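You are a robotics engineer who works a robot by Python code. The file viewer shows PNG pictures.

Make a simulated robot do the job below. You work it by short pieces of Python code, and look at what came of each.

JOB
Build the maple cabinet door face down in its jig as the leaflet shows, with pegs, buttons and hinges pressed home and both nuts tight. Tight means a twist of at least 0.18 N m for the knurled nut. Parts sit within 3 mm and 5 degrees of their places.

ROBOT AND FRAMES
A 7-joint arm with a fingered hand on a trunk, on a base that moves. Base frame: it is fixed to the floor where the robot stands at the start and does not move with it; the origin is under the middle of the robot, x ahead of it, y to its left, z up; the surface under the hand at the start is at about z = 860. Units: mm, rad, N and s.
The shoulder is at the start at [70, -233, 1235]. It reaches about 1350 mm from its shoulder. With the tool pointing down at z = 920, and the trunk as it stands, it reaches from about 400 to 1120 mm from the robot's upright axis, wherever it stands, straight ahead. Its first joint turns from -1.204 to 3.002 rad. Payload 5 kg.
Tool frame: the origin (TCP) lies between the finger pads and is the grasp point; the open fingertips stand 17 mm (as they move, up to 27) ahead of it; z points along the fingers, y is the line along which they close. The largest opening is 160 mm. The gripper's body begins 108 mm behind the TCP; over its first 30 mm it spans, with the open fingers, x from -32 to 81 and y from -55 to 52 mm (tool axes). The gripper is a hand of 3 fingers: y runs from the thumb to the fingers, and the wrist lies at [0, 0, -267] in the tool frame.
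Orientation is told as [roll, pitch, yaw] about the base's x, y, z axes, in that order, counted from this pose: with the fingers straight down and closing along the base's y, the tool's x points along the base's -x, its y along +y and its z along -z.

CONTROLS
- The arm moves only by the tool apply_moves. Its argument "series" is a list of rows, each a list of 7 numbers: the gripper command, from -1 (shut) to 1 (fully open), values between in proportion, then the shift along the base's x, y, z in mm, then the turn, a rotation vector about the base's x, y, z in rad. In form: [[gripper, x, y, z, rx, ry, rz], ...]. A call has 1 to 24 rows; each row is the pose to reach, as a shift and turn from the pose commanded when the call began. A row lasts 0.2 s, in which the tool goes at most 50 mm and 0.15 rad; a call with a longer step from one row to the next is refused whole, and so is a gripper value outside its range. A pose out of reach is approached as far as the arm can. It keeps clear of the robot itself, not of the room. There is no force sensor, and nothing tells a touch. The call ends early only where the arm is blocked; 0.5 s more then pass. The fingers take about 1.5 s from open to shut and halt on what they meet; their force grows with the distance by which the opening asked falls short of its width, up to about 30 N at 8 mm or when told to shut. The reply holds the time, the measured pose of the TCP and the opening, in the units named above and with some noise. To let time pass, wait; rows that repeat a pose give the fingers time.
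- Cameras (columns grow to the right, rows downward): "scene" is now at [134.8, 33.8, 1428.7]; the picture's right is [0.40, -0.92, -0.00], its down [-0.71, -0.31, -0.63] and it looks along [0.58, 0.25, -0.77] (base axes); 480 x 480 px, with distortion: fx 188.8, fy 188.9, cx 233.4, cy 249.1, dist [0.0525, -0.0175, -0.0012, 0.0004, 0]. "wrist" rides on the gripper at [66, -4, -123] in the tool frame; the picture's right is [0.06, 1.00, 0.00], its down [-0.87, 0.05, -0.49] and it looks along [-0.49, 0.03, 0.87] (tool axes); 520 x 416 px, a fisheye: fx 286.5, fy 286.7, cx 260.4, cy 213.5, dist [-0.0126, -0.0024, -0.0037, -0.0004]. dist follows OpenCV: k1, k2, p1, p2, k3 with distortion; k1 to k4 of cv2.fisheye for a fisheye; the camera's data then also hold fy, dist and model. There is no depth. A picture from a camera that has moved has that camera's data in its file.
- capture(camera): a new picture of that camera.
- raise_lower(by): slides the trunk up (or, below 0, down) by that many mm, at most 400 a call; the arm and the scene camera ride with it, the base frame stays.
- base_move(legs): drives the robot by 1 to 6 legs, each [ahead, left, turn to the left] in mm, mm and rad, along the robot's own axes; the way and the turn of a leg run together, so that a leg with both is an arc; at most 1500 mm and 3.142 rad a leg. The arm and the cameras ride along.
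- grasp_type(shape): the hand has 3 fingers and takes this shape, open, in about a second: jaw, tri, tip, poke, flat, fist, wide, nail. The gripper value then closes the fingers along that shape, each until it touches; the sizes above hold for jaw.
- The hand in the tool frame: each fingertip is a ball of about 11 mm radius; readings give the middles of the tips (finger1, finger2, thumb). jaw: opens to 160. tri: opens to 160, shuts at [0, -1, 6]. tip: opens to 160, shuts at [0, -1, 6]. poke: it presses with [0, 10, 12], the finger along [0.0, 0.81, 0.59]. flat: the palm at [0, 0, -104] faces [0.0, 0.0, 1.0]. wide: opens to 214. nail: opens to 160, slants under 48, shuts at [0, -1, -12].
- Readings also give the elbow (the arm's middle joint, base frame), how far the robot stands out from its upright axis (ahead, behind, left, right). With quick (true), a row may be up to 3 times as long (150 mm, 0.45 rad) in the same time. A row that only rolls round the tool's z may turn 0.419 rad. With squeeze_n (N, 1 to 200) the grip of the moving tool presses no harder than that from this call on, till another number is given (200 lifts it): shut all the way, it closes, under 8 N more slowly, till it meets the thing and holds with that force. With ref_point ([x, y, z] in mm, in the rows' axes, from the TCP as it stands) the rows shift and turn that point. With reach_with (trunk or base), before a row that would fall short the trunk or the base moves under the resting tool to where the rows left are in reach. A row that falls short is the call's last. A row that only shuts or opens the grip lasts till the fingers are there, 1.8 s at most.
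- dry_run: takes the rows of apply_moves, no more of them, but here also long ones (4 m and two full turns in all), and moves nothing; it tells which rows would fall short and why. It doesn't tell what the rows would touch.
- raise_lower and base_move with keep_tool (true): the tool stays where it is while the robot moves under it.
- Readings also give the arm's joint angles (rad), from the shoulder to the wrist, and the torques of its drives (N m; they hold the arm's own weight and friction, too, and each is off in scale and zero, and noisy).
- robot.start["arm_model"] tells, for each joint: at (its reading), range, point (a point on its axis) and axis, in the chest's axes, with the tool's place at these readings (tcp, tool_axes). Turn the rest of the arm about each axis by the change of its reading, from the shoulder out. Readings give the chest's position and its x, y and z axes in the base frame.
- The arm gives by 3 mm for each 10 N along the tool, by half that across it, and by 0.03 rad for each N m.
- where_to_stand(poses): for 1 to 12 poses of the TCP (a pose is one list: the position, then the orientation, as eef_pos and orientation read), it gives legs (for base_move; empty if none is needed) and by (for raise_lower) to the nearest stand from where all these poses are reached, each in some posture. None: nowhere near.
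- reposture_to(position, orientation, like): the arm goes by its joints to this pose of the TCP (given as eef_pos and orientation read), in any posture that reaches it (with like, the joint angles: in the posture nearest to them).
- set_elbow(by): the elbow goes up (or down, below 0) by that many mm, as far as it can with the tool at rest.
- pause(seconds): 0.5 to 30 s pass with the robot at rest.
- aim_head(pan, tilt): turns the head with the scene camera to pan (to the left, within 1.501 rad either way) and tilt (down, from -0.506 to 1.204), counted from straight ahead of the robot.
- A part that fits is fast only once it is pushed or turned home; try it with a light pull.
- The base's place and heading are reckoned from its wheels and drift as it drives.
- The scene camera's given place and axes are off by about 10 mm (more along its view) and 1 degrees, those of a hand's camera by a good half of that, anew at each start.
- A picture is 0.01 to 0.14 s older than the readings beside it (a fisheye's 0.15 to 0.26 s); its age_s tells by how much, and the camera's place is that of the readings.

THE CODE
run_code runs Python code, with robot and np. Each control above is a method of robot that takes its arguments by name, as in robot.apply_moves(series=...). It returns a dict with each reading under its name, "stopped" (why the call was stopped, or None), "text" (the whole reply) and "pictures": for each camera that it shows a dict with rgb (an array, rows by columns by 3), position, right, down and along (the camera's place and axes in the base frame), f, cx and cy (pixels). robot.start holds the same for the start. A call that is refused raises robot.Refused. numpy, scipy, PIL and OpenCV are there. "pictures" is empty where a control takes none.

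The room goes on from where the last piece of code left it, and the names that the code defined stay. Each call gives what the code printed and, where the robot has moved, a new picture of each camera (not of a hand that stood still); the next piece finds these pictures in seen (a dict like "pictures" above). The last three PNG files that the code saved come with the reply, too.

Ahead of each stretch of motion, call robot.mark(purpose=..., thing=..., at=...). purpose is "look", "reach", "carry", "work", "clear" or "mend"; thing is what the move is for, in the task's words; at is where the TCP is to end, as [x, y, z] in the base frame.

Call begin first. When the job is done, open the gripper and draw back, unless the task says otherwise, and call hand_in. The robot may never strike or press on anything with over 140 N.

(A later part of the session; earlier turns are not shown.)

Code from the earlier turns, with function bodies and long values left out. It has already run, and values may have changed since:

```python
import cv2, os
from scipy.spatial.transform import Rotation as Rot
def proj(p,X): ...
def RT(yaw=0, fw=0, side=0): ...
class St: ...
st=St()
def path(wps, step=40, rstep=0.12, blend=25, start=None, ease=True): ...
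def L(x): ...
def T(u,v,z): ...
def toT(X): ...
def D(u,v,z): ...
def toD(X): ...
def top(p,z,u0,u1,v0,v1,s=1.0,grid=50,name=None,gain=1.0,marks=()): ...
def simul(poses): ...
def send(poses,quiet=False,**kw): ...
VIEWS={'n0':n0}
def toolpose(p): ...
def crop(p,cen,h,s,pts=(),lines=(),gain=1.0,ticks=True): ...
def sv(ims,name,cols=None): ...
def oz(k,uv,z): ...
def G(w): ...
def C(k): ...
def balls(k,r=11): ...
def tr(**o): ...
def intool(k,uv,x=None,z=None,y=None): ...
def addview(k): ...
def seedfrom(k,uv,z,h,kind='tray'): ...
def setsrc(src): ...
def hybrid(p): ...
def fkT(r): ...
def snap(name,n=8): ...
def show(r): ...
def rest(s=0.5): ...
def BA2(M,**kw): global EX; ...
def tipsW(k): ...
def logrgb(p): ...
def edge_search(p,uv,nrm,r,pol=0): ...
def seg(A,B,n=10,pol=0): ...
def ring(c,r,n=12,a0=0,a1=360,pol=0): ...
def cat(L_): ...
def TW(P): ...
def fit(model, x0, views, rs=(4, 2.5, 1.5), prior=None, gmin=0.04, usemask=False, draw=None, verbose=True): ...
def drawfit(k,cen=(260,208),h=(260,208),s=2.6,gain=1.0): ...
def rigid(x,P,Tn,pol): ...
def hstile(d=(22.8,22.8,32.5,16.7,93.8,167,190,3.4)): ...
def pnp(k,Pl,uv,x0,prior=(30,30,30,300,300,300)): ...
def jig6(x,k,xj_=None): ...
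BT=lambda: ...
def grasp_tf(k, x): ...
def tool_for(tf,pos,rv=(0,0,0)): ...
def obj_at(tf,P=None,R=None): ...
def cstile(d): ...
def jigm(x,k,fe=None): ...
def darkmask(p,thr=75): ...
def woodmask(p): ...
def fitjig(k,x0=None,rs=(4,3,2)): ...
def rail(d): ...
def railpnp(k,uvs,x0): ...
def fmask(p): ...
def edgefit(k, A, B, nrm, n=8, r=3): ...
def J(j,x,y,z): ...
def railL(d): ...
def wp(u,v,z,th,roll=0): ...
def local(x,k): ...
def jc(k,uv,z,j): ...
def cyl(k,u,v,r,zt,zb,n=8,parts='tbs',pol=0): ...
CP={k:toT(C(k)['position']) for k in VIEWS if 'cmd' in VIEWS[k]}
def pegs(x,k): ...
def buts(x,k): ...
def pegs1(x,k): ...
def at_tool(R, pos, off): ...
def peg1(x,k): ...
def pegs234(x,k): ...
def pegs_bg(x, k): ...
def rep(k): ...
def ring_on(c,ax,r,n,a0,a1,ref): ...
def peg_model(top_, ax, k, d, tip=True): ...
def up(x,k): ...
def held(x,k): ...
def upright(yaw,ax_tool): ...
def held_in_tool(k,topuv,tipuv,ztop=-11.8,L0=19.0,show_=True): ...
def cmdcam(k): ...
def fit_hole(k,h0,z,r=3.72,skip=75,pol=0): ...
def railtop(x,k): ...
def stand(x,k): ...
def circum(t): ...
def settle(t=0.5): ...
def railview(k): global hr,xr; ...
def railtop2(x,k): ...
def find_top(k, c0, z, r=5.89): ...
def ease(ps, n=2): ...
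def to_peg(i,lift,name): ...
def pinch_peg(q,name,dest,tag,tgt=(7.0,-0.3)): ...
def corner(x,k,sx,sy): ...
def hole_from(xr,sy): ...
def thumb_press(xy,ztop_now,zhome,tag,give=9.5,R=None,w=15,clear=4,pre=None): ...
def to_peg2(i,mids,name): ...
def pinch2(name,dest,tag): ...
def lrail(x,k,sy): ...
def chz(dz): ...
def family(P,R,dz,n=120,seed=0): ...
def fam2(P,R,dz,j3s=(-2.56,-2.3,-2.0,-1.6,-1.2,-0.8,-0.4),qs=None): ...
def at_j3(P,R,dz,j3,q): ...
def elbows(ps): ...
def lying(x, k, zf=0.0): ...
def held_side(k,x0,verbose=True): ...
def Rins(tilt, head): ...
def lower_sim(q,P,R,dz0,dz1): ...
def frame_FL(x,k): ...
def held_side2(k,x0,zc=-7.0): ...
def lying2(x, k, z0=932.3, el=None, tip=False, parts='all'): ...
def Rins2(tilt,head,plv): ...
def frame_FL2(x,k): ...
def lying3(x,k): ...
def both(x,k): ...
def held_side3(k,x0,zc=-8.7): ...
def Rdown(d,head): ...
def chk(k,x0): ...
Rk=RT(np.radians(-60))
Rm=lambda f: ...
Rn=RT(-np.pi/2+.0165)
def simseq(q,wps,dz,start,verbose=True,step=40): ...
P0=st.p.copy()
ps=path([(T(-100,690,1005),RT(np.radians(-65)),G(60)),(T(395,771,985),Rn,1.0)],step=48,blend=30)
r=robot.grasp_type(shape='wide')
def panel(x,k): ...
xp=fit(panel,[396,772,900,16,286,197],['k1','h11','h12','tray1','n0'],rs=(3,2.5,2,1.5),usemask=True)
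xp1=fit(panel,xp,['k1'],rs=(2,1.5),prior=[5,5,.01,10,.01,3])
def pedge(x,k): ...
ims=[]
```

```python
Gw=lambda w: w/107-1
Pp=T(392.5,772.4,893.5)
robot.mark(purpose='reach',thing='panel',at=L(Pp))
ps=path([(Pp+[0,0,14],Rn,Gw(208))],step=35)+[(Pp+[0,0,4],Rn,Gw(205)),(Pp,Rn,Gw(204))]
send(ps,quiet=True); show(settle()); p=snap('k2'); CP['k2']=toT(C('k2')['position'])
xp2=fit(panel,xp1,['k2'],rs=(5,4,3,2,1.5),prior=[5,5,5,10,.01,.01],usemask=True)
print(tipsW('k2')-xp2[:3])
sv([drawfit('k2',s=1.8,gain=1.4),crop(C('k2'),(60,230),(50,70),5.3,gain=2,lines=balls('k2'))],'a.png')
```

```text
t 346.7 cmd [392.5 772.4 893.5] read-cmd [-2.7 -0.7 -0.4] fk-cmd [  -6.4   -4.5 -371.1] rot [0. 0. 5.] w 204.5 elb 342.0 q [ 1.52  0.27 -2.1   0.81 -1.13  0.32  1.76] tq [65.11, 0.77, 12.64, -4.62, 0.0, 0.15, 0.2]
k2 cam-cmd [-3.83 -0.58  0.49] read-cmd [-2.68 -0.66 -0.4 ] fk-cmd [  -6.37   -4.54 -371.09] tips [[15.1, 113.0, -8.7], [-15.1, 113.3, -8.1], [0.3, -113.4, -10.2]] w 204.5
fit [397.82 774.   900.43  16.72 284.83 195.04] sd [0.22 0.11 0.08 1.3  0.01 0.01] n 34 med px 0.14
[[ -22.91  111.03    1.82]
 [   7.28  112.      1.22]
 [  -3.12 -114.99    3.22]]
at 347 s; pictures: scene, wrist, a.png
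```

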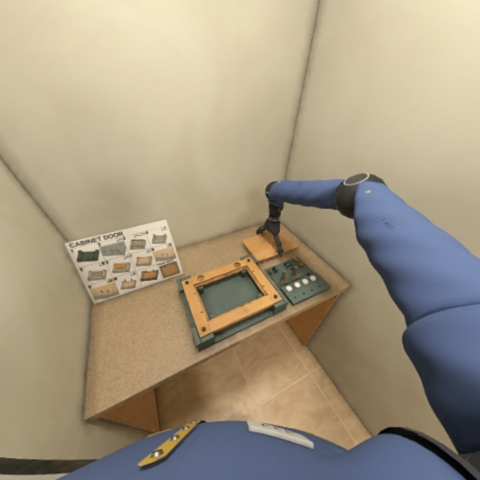

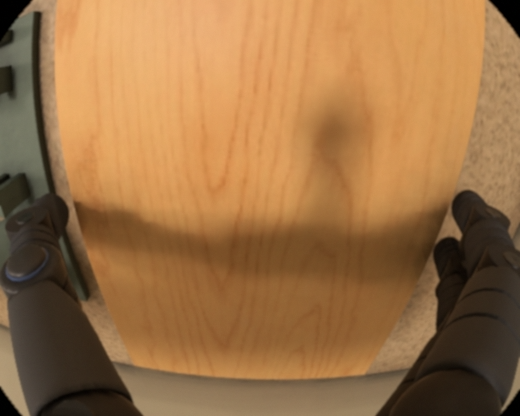

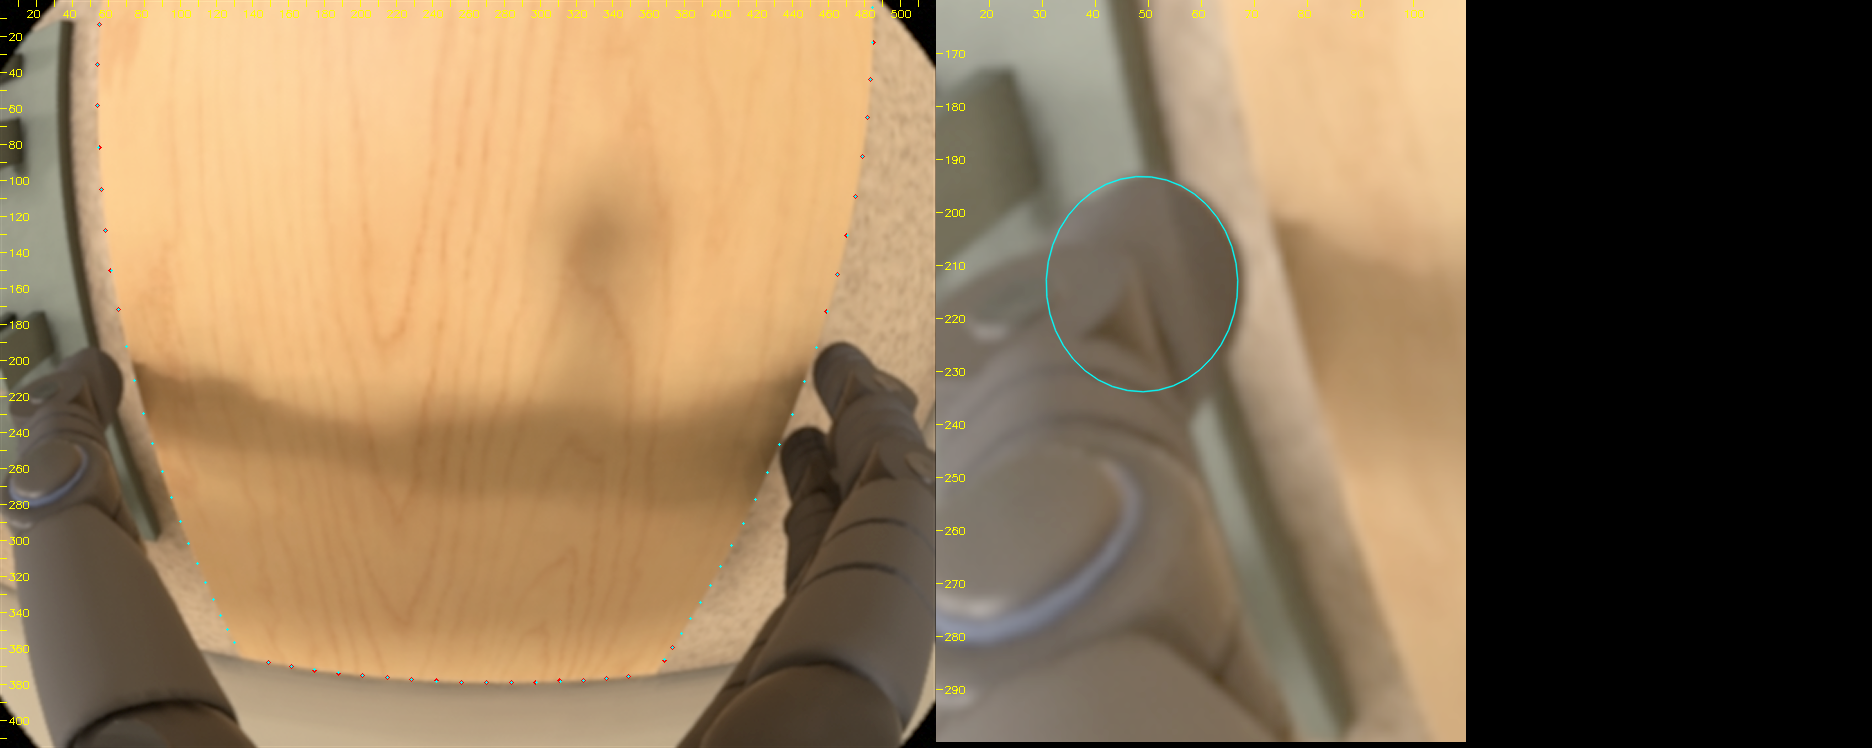

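```python
Pp2=Pp+D(1.5,1.3,-3.0)
send([(Pp2,Rn,Gw(203))],quiet=True)
send([(Pp2,Rn,Gw(183))]*3,squeeze_n=22); p=snap('k3'); CP['k3']=toT(C('k3')['position'])
xp3=fit(panel,xp2,['k3'],rs=(5,4,3,2,1.5),prior=[5,5,5,10,.01,.01],usemask=True)
print(tipsW('k3')-xp3[:3])
sv([drawfit('k3',s=1.8,gain=1.4),crop(C('k3'),(60,230),(50,70),5.3,gain=2,lines=balls('k3'))],'a.png')
```

```text
t 348.5 cmd [394.  773.7 890.5] read-cmd [-2.4  0.7  2.3] fk-cmd [  -5.7   -2.7 -367.6] rot [1. 0. 5.] w 194.4 elb 340.0 q [ 1.52  0.27 -2.1   0.8  -1.13  0.33  1.75] tq [61.4, 0.94, 11.32, -4.32, -0.11, 0.16, 0.22]
k3 cam-cmd [-3.4  -0.11  1.88] read-cmd [-2.39  0.7   2.3 ] fk-cmd [  -5.72   -2.67 -367.65] tips [[15.0, 107.5, -5.2], [-14.9, 107.1, -5.2], [-0.7, -107.9, -6.0]] w 194.4
fit [397.51 773.51 897.6   17.71 284.83 195.04] sd [0.22 0.09 0.08 1.07 0.01 0.01] n 36 med px 0.17
[[ -20.95  107.31   -1.78]
 [   8.95  107.6    -1.79]
 [  -0.34 -107.67   -1.22]]
at 349 s; pictures: scene, wrist, a.png
```

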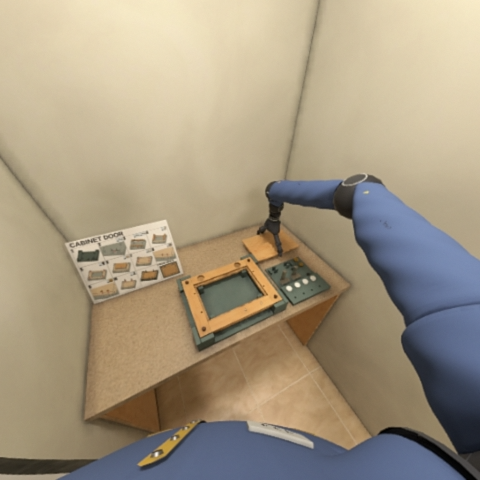

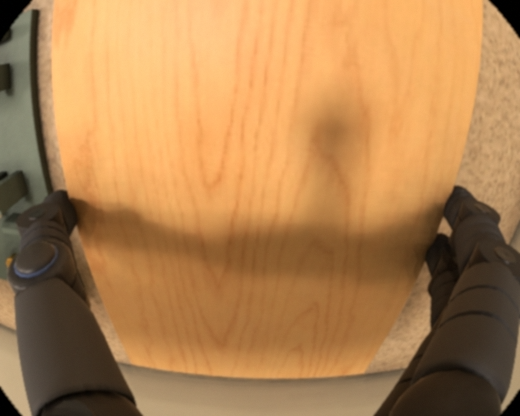

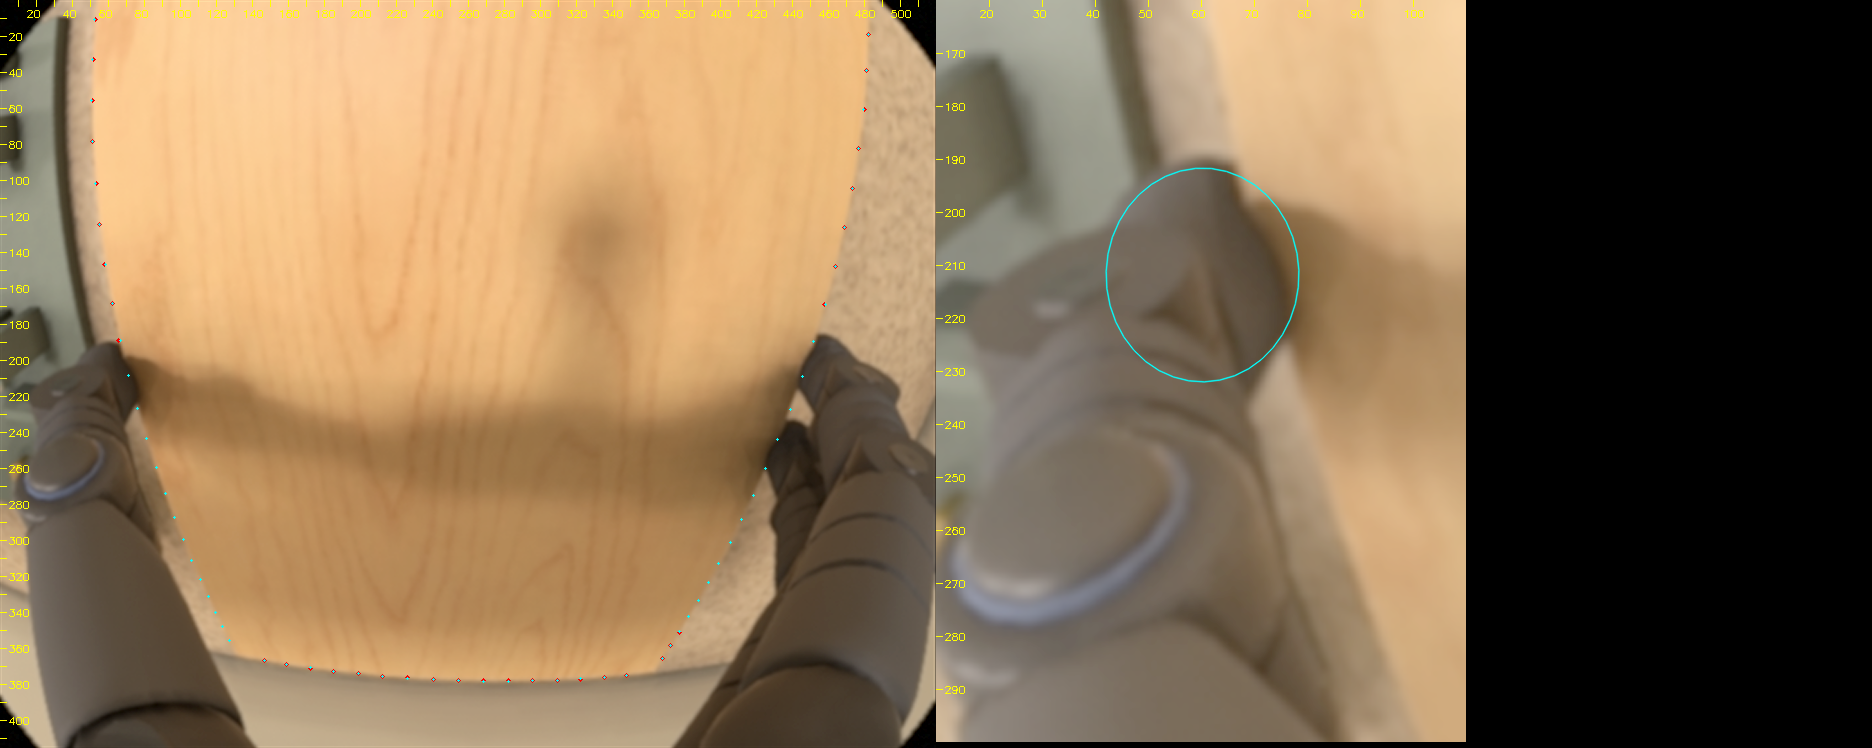

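```python
robot.mark(purpose='carry',thing='panel',at=L(T(20,543,940)))
P0=st.p.copy()
send([(P0+[0,0,d],Rn,st.g) for d in (6,15,26)],quiet=True); show(settle()); p=snap('k4'); CP['k4']=toT(C('k4')['position'])
def panel6(x,k):
    Lh,Wh=284.8/2,195.05/2
    S=[seg((-Lh+8,-Wh,0),(Lh-8,-Wh,0),30),seg((-Lh+8,Wh,0),(Lh-8,Wh,0),30),seg((Lh,-Wh+8,0),(Lh,Wh-8,0),16)]
    return rigid(x,*cat(S))
x3=fit(panel6,[xp3[0],xp3[1],xp3[2],0,0,xp3[3]],['k3'],rs=(3,2,1.5),prior=[5,5,5,5,20,10],usemask=True)
x4=fit(panel6,x3+[0,0,26,0,0,0],['k4'],rs=(5,4,3,2,1.5),prior=[5,5,5,5,20,10],usemask=True)
print(tipsW('k4')-x4[:3]); sv([drawfit('k4',s=1.8,gain=1.4)],'a.png')
```

```text
t 350.1 cmd [394.  773.7 916.5] read-cmd [-1.1  0.1  3.7] fk-cmd [  -5.1   -4.  -367.6] rot [1. 0. 5.] w 168.4 elb 345.0 q [ 1.55  0.28 -2.08  0.83 -1.15  0.32  1.75] tq [63.57, 0.14, 13.09, -4.76, -0.04, 0.23, 0.16]
k4 cam-cmd [-3.31 -1.09  2.46] read-cmd [-1.1   0.13  3.7 ] fk-cmd [  -5.13   -3.99 -367.6 ] tips [[15.1, 93.7, 1.5], [-15.2, 93.8, 2.2], [0.0, -91.3, 3.1]] w 168.4
fit [395.89 773.56 897.85  -2.87  -4.32  14.39] sd [0.68 0.15 0.12 1.76 1.66 1.49] n 39 med px 0.11
fit [396.33 773.87 921.64 -12.63  28.76  16.8 ] sd [0.41 0.16 0.09 1.78 0.97 0.85] n 42 med px 0.15
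[[-19.44  93.18  -6.49]
 [ 10.85  93.94  -7.22]
 [ -0.36 -91.45  -8.38]]
at 350 s; pictures: scene, wrist, a.png
```

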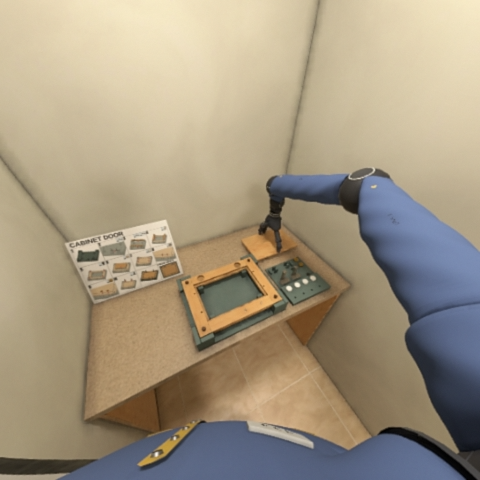

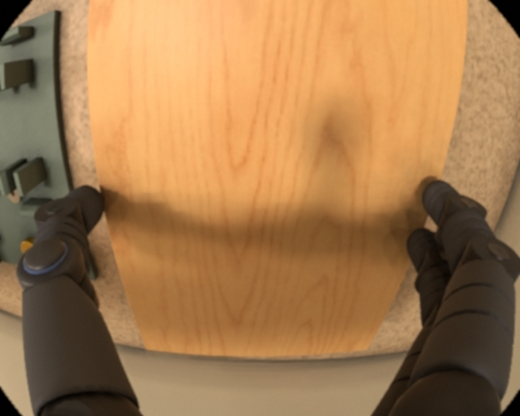

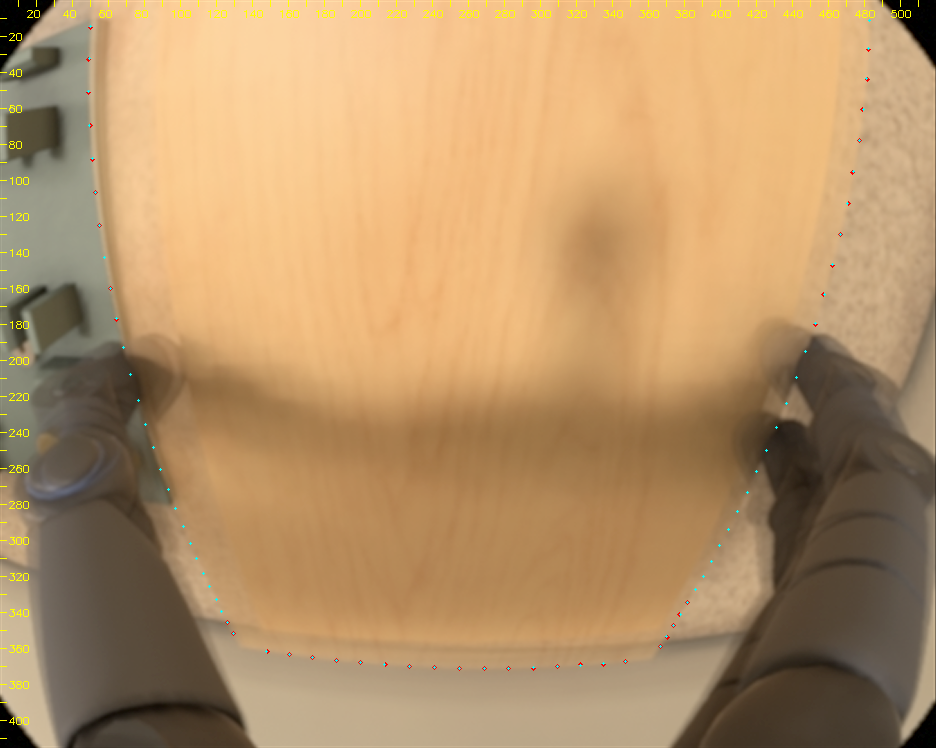

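```python
show(settle()); p=snap('k5'); CP['k5']=toT(C('k5')['position'])
x5=fit(panel6,[397.5,774,900.5,0,0,16],['k5'],rs=(8,6,4,3,2,1.5),prior=[9,9,5,10,10,30],usemask=True)
print(tipsW('k5')-x5[:3]); sv([drawfit('k5',s=1.8,gain=1.4)],'a.png')
sv([crop(C('k3'),(60,215),(30,35),10,gain=2.2),crop(C('k3'),(450,222),(35,45),8,gain=2.2)],'b.png')
```

```text
t 350.9 cmd [394.  773.7 916.5] read-cmd [-2.7  1.1  0.7] fk-cmd [  -5.7   -4.6 -370.7] rot [1. 0. 5.] w 181.3 elb 345.0 q [ 1.55  0.28 -2.08  0.83 -1.15  0.32  1.75] tq [64.25, 0.33, 12.89, -4.63, -0.05, 0.28, 0.18]
k5 cam-cmd [-2.34 -0.9   0.99] read-cmd [-2.66  1.11  0.7 ] fk-cmd [  -5.67   -4.57 -370.69] tips [[15.1, 102.3, -0.5], [-15.1, 101.3, -0.1], [-0.4, -103.8, -2.1]] w 181.3
fit [410.21 781.07 902.15  11.03  27.65  37.75] sd [0.41 0.16 0.11 2.09 1.08 0.82] n 49 med px 0.19
[[ -33.64   94.56   15.01]
 [  -3.43   94.25   14.61]
 [ -13.44 -111.13   16.3 ]]
at 351 s; pictures: scene, wrist, a.png, b.png
```

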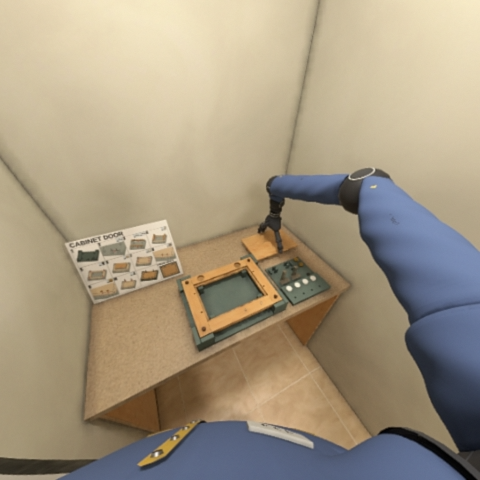

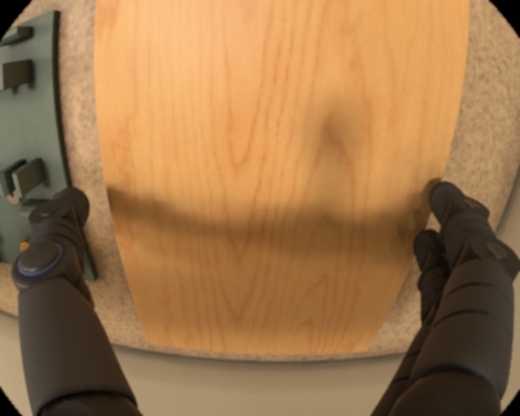

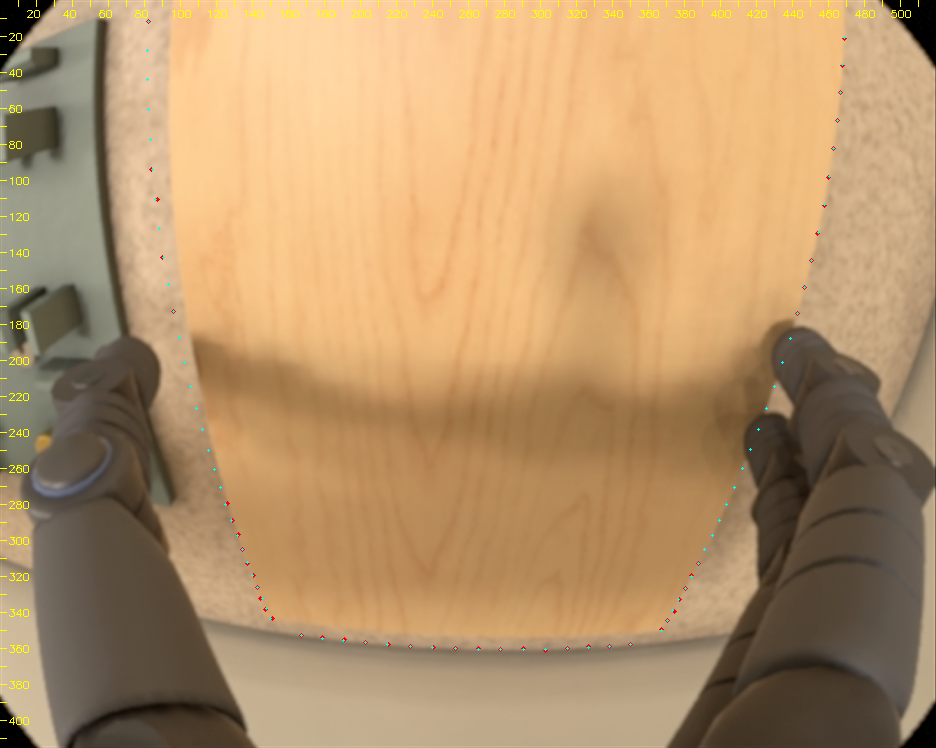

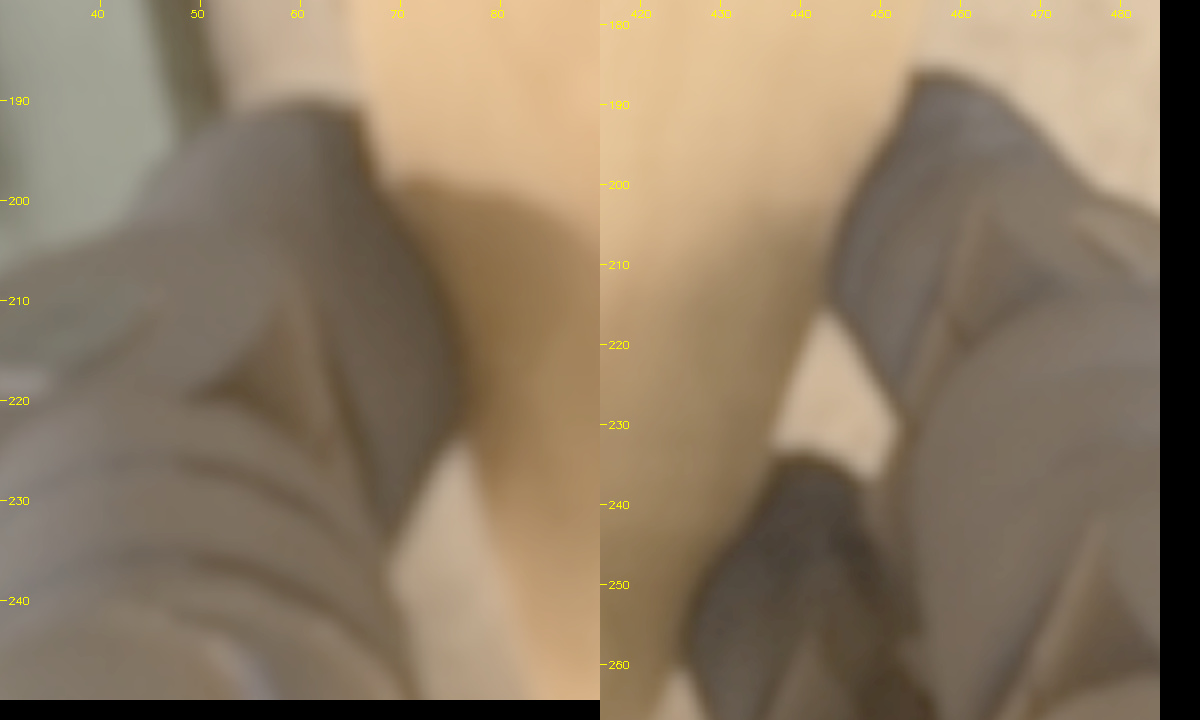

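```python
x5=fit(panel6,[398,784,900.5,0,0,12],['k5'],rs=(3,3,2,1.5),prior=[9,9,5,10,10,30],usemask=True)
print(tipsW('k5')-x5[:3]); sv([drawfit('k5',s=1.6,gain=1.4),top(C('k5'),900.5,280,600,640,920,s=2.4,grid=20)],'a.png')
```

```text
fit [396.06 783.47 900.     0.88  -0.4   15.48] sd [0.35 0.17 0.08 2.42 0.97 0.73] n 56 med px 0.22
[[ -19.49   92.16   17.16]
 [  10.72   91.85   16.76]
 [   0.71 -113.54   18.45]]
at 351 s; pictures: a.png
```

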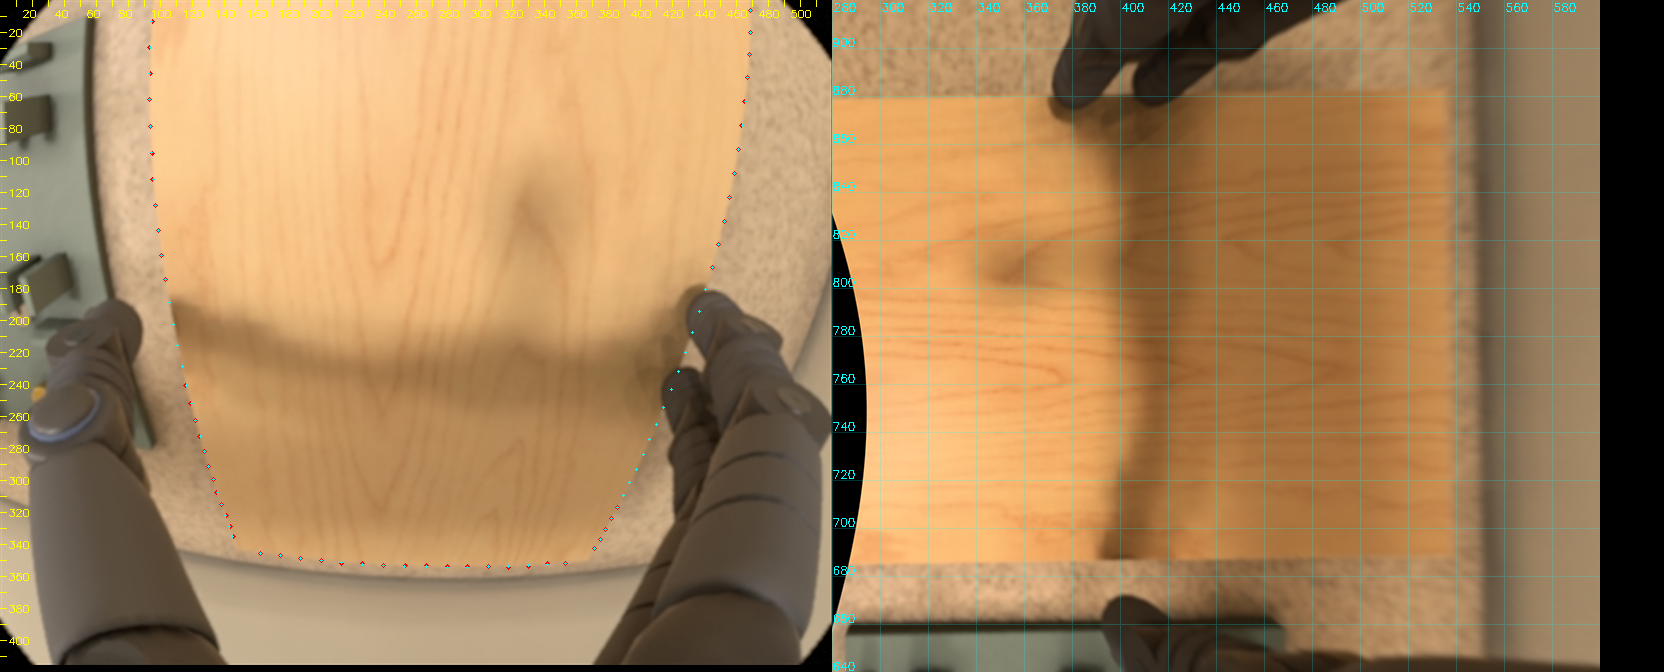

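```python
Rn2=RT(-np.pi/2+.0155)
Pp3=T(396.8,783.9,883.5)
robot.mark(purpose='mend',thing='panel',at=L(Pp3))
P0=st.p.copy()
send([(np.r_[(P0[:2]+Pp3[:2])/2,P0[2]],Rn2,Gw(200)),(np.r_[Pp3[:2],P0[2]-3],Rn2,Gw(208)),(Pp3+[0,0,20],Rn2,Gw(208)),(Pp3+[0,0,8],Rn2,Gw(206)),(Pp3,Rn2,Gw(204))],squeeze_n=200,quiet=True); show(settle())
p=snap('k6'); CP['k6']=toT(C('k6')['position'])
x6=fit(panel6,x5,['k6'],rs=(4,3,2,1.5),prior=[9,9,5,5,5,30],usemask=True)
print(tipsW('k6')-x6[:3]); sv([drawfit('k6',s=1.6,gain=1.4)],'a.png')
```

```text
t 352.8 cmd [396.8 783.9 883.5] read-cmd [-1.7  2.2 -0.1] fk-cmd [  -5.    -4.  -370.4] rot [0. 0. 6.] w 204.9 elb 320.0 q [ 1.5   0.23 -2.1   0.71 -1.13  0.35  1.71] tq [66.06, 0.59, 11.26, -5.07, 0.08, 0.15, 0.21]
k6 cam-cmd [-3.23 -0.28 -0.42] read-cmd [-1.67  2.2  -0.1 ] fk-cmd [  -5.02   -4.01 -370.38] tips [[15.0, 112.3, -7.1], [-14.8, 112.9, -9.4], [0.1, -114.0, -10.8]] w 204.9
fit [395.54 783.8  900.58  -0.17  -0.61  13.91] sd [0.79 0.15 0.13 1.69 1.84 1.88] n 36 med px 0.16
[[ -16.12  112.05   -9.96]
 [  13.66  113.29   -7.69]
 [   3.6  -113.88   -6.3 ]]
at 353 s; pictures: scene, wrist, a.png
```

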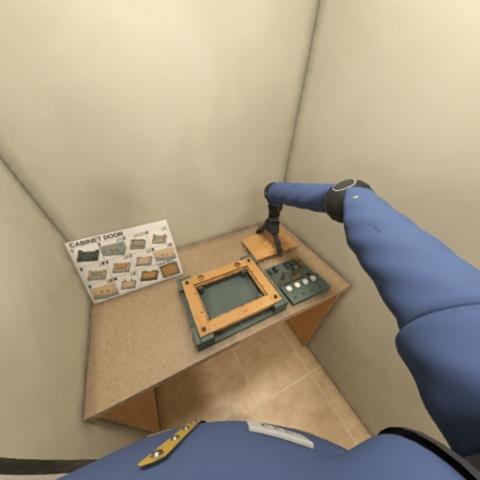

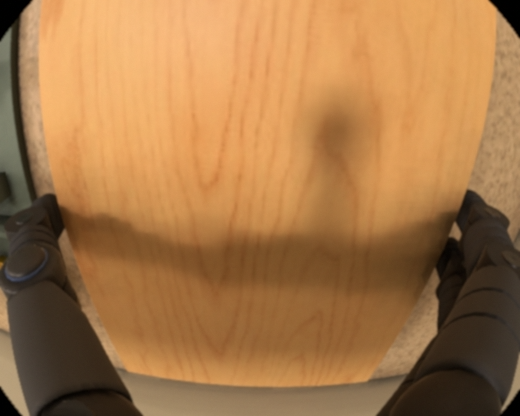

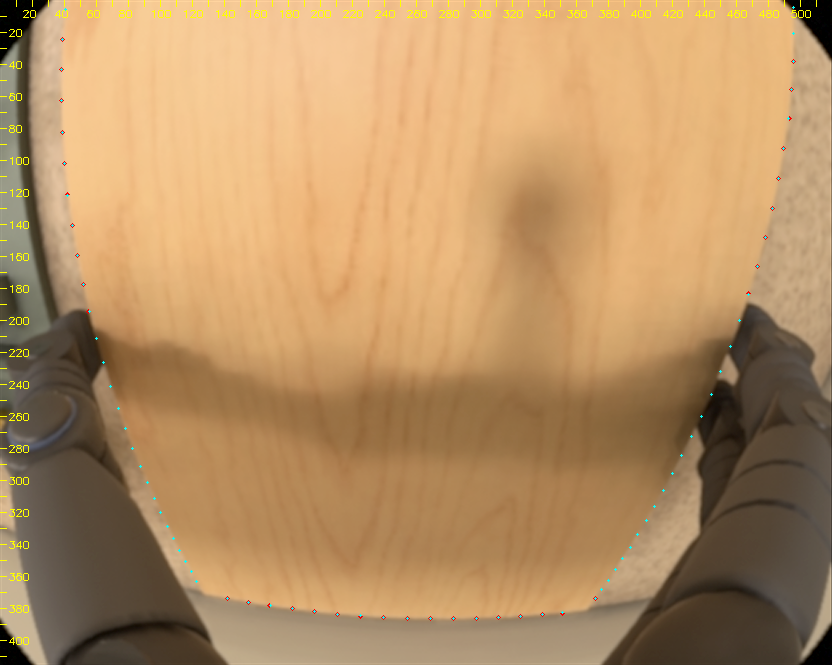

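```python
P0=st.p.copy()
send([(P0,Rn2,Gw(183)),(P0+[0,0,1],Rn2,Gw(183)),(P0+[0,0,2],Rn2,Gw(183))],squeeze_n=26,quiet=True)
send([(P0+[0,0,d],Rn2,st.g) for d in (6,13)],quiet=True); show(settle()); p=snap('k7',4); CP['k7']=toT(C('k7')['position'])
x7=fit(panel6,x6+[0,0,10,0,0,0],['k7'],rs=(6,4,3,2,1.5),prior=[9,9,5,20,20,30],usemask=True); print(tipsW('k7')-x7[:3])
show(settle(1.0)); p=snap('k8',4); CP['k8']=toT(C('k8')['position'])
x8=fit(panel6,x7,['k8'],rs=(6,4,3,2,1.5),prior=[9,9,5,20,20,30],usemask=True); print(tipsW('k8')-x8[:3])
sv([drawfit('k8',s=1.6,gain=1.4),crop(C('k8'),(55,215),(30,35),9,gain=2.2)],'a.png')
```

```text
t 355.3 cmd [396.8 783.9 896.5] read-cmd [-2.5  0.9  0.5] fk-cmd [  -5.5   -4.3 -369. ] rot [1. 0. 6.] w 201.0 elb 328.0 q [ 1.51  0.24 -2.09  0.74 -1.15  0.34  1.71] tq [68.42, 0.41, 12.6, -5.23, 0.0, 0.28, 0.18]
k7 cam-cmd [-3.85 -0.03  1.81] read-cmd [-2.46  0.88  0.5 ] fk-cmd [  -5.52   -4.27 -369.03] tips [[14.6, 109.2, -6.1], [-15.2, 108.0, -6.3], [0.0, -108.6, -7.4]] w 201.0
fit [395.12 783.71 912.09   0.27  -0.87  13.39] sd [0.7  0.16 0.11 1.75 1.68 1.61] n 36 med px 0.14
[[ -15.37  109.02   -9.28]
 [  14.45  108.49   -9.08]
 [   4.12 -108.4    -8.4 ]]
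t 356.3 cmd [396.8 783.9 896.5] read-cmd [-2.6  0.9  0.4] fk-cmd [  -7.3   -3.5 -369. ] rot [1. 0. 6.] w 201.0 elb 328.0 q [ 1.51  0.24 -2.09  0.74 -1.15  0.34  1.71] tq [68.62, 0.88, 12.2, -5.35, 0.01, 0.21, 0.17]
k8 cam-cmd [-3.89 -0.13  1.71] read-cmd [-2.55  0.92  0.4 ] fk-cmd [  -7.31   -3.48 -369.03] tips [[14.6, 109.2, -6.1], [-15.2, 108.0, -6.3], [0.0, -108.6, -7.4]] w 201.0
fit [395.18 783.7  912.11  -0.42  -1.39  13.59] sd [0.69 0.16 0.11 1.75 1.63 1.57] n 36 med px 0.11
[[ -15.43  109.03   -9.3 ]
 [  14.38  108.5    -9.1 ]
 [   4.06 -108.39   -8.42]]
at 356 s; pictures: scene, wrist, a.png
```

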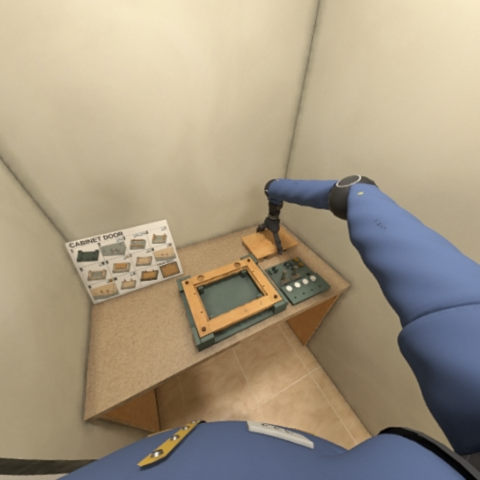

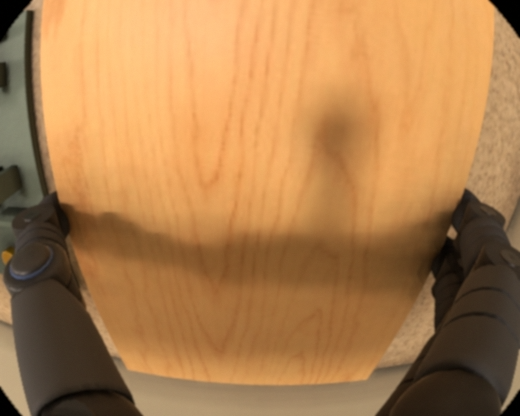

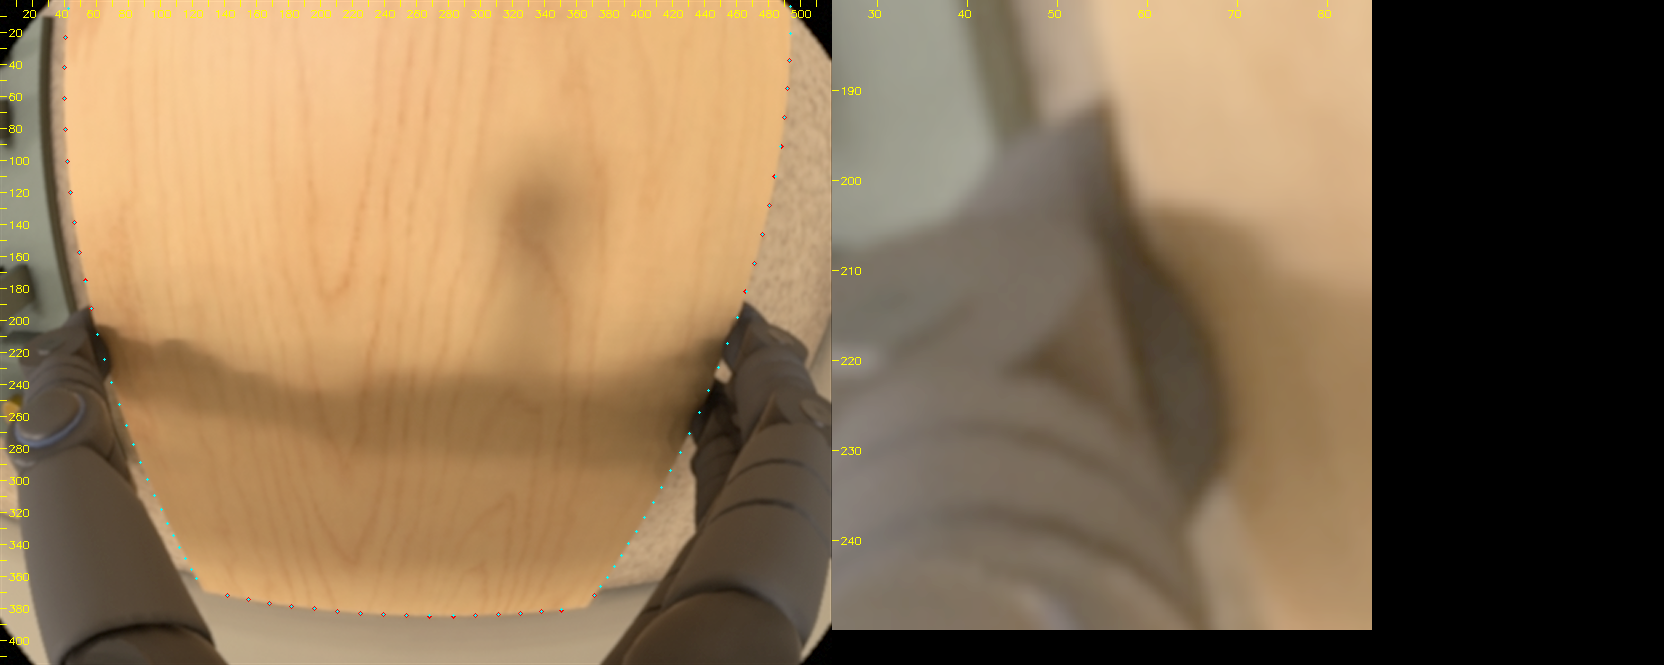

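```python
tfP=grasp_tf('k8',x8)
TH=np.radians(9.6)
def panel_pose(jx,zedge,xe=142.6,th=TH):
    # jx: frame centre u,v,yaw(mrad); right bottom edge at frame x=xe, height zedge
    Ro=Rot.from_rotvec([0,0,jx[2]*1e-3]).as_matrix()@Rot.from_rotvec([0,th,0]).as_matrix()
    e=J([jx[0],jx[1],jx[2],0],xe,0,zedge); c=e-Ro@np.array([142.4,0,-9.0])
    return tool_for(tfP,c,Rot.from_matrix(Ro).as_rotvec()*1e3)
Pa,Ra_=panel_pose([25.5,542.8,16.5],940)
print(toT(Pa))
P0=st.p.copy()
ps=path([(P0+[0,0,45],None,None),(T(340,750,985),Rn2,None),(Pa+D(25,15,28),Ra_,None),(Pa,Ra_,None)],step=36,blend=28)
for p_,R_,g_ in ps:
    o_=obj_at(tfP,p_,R_); Ro=Rot.from_rotvec(o_[3:]*1e-3).as_matrix(); print((o_[:3]+Ro@[142.4,0,-9]).round(0),end=' ')
print(simul(ps))
robot.mark(purpose='carry',thing='panel',at=L(Pa-[0,0,17]))
send(ps,quiet=True); show(settle()); p=snap('k9'); CP['k9']=toT(C('k9')['position'])
sv([crop(C('k9'),(260,208),(260,208),2.6,gain=1.2)],'a.png')
```

```text
[ 28.16 543.03 956.96]
[538. 786. 920.] [530. 781. 950.] [509. 769. 970.] [484. 753. 986.] [457. 736. 990.] [429. 717. 987.] [401. 698. 985.] [372. 679. 983.] [344. 660. 980.] [316. 641. 978.] [287. 623. 976.] [259. 604. 973.] [230. 585. 971.] [202. 566. 967.] [178. 551. 952.] [168. 545. 940.] (array([ 1.53,  0.46, -1.84,  1.89, -1.17, -0.03,  2.55]), np.float64(433.91685701120156), np.float64(0.029054954672627788))
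t 361.0 cmd [ 28.16 543.03 956.96] read-cmd [-2.5 -0.4  1.4] fk-cmd [  -5.8   -5.1 -363.9] rot [-2.  7.  2.] w 200.3 elb 416.0 q [ 1.56  0.45 -1.86  1.9  -1.15 -0.01  2.56] tq [53.01, 0.2, 21.33, 1.98, 0.65, 0.45, 0.21]
k9 cam-cmd [-3.86 -0.61 -1.06] read-cmd [-2.53 -0.38  1.44] fk-cmd [  -5.79   -5.06 -363.86] tips [[14.4, 107.7, -6.2], [-15.2, 108.0, -6.3], [-0.9, -109.6, -6.6]] w 200.3
at 361 s; pictures: scene, wrist, a.png
```

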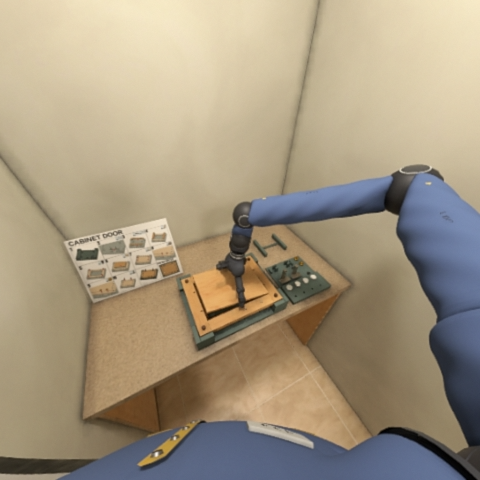

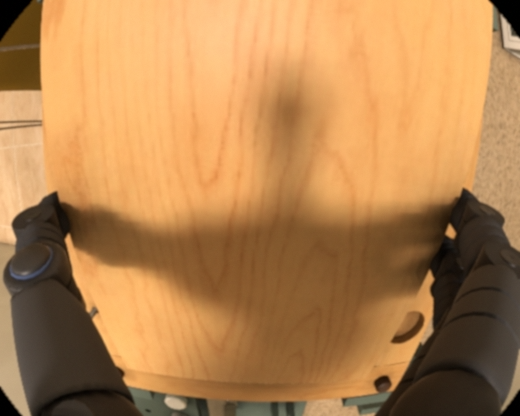

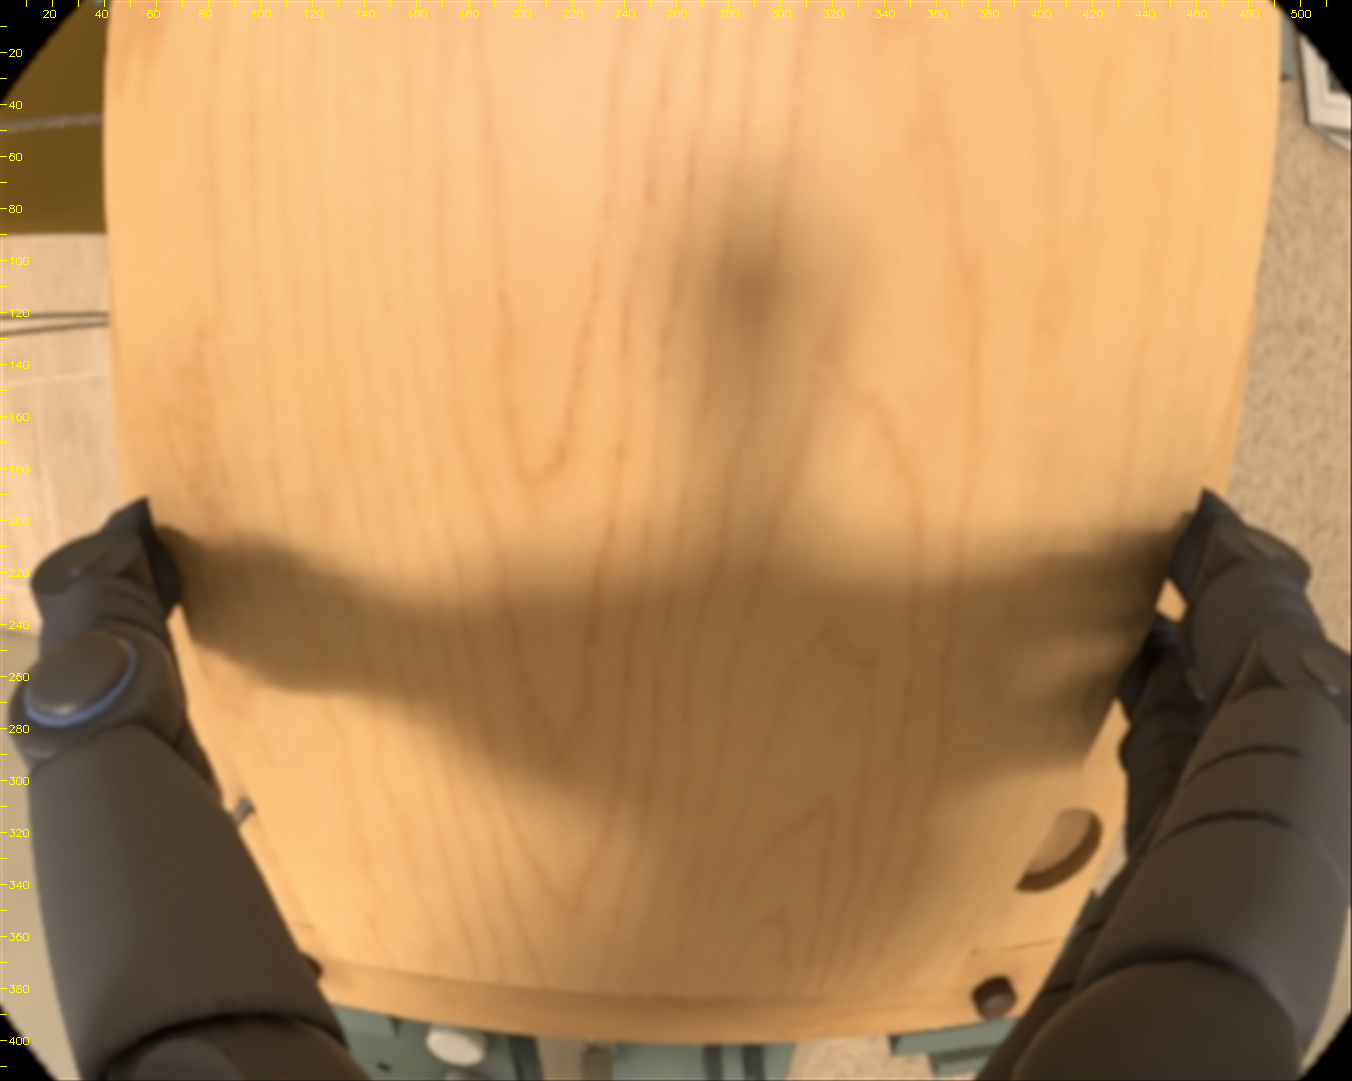

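```python
def hp(im): g=cv2.cvtColor(im,cv2.COLOR_RGB2GRAY).astype(np.float32); b=im[...,2].astype(np.float32); g=np.log(b+20); return g-cv2.GaussianBlur(g,(0,0),4)
def gshift(ka,kb,box):
    x0,y0,x1,y1=box; A=hp(C(ka)['rgb'])[y0:y1,x0:x1]; B=hp(C(kb)['rgb'])[y0:y1,x0:x1]
    W=np.eye(2,3,dtype=np.float32)
    try: cc,W=cv2.findTransformECC(A,B,W,cv2.MOTION_TRANSLATION,(3,100,1e-6),None,1); return round(cc,2),W[:,2].round(2)
    except Exception as e: return None
for box in [(80,20,240,190),(360,20,460,190),(150,270,260,360),(270,300,360,370)]: print(box,gshift('k8','k9',box))
def frame_R(x,k):
    S=[ring((99.8,122.5,0),17.35,14,-15,160),seg((189.5,-105,0),(189.5,140,0),24),seg((-10,145.47,0),(15,145.47,0),6),seg((-35,-145.47,0),(0,-145.47,0),6),seg((105,145.47,0),(135,145.47,0),5),seg((-60,145.47,0),(-10,145.47,0),8)]
    return rigid([x[0],x[1],x[2],0,0,x[3]],*cat(S))
xR=fit(frame_R,[26,543,933,16.5],['k9'],rs=(4,3,2,1.5),prior=[5,5,2,3],gmin=.03)
o_=obj_at(tfP); Ro=Rot.from_rotvec(o_[3:]*1e-3).as_matrix()
P,R=toolpose(VIEWS['k9']); Pc,Rc=VIEWS['k9']['cmd']; print(toD(P-Pc),toD(Rot.from_matrix(R@Rc.T).as_rotvec())*1e3)
P,R=toolpose(VIEWS['k8']); Pc,Rc=VIEWS['k8']['cmd']; print(toD(P-Pc),toD(Rot.from_matrix(R@Rc.T).as_rotvec())*1e3)
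jx=[xR[0],xR[1],xR[3],0]
rect=np.array([[-142.4,-97.5,0],[142.4,-97.5,0],[142.4,97.5,0],[-142.4,97.5,0],[-142.4,-97.5,0]]); dens=np.concatenate([np.linspace(a,b,30) for a,b in zip(rect[:-1],rect[1:])])
sv([drawfit('k9',s=2.4)],'a.png')
sv([crop(C('k9'),(260,350),(180,66),4.5,gain=1.2,lines=[TW(dens@Ro.T+o_[:3]),TW(ring(J(jx,166.9,122.9,xR[2]+8.2),7.95,25,0,375)[0]),TW(ring(J(jx,166.9,-122.9,xR[2]+8.2),7.95,25,0,375)[0])])],'b.png')
```

```text
(80, 20, 240, 190) (0.95, array([-0.35, -0.85], dtype=float32))
(360, 20, 460, 190) (0.91, array([-1.73, -0.67], dtype=float32))
(150, 270, 260, 360) (0.86, array([-0.35, -1.62], dtype=float32))
(270, 300, 360, 370) (0.9, array([-0.84, -1.6 ], dtype=float32))
fit [ 28.34 544.27 932.52  22.74] sd [0.28 0.16 0.15 1.17] n 59 med px 0.33
[0. 0. 0.] [-1.64  7.58  1.23]
[-0.  0.  0.] [1.92 0.07 6.99]
at 361 s; pictures: a.png, b.png
```

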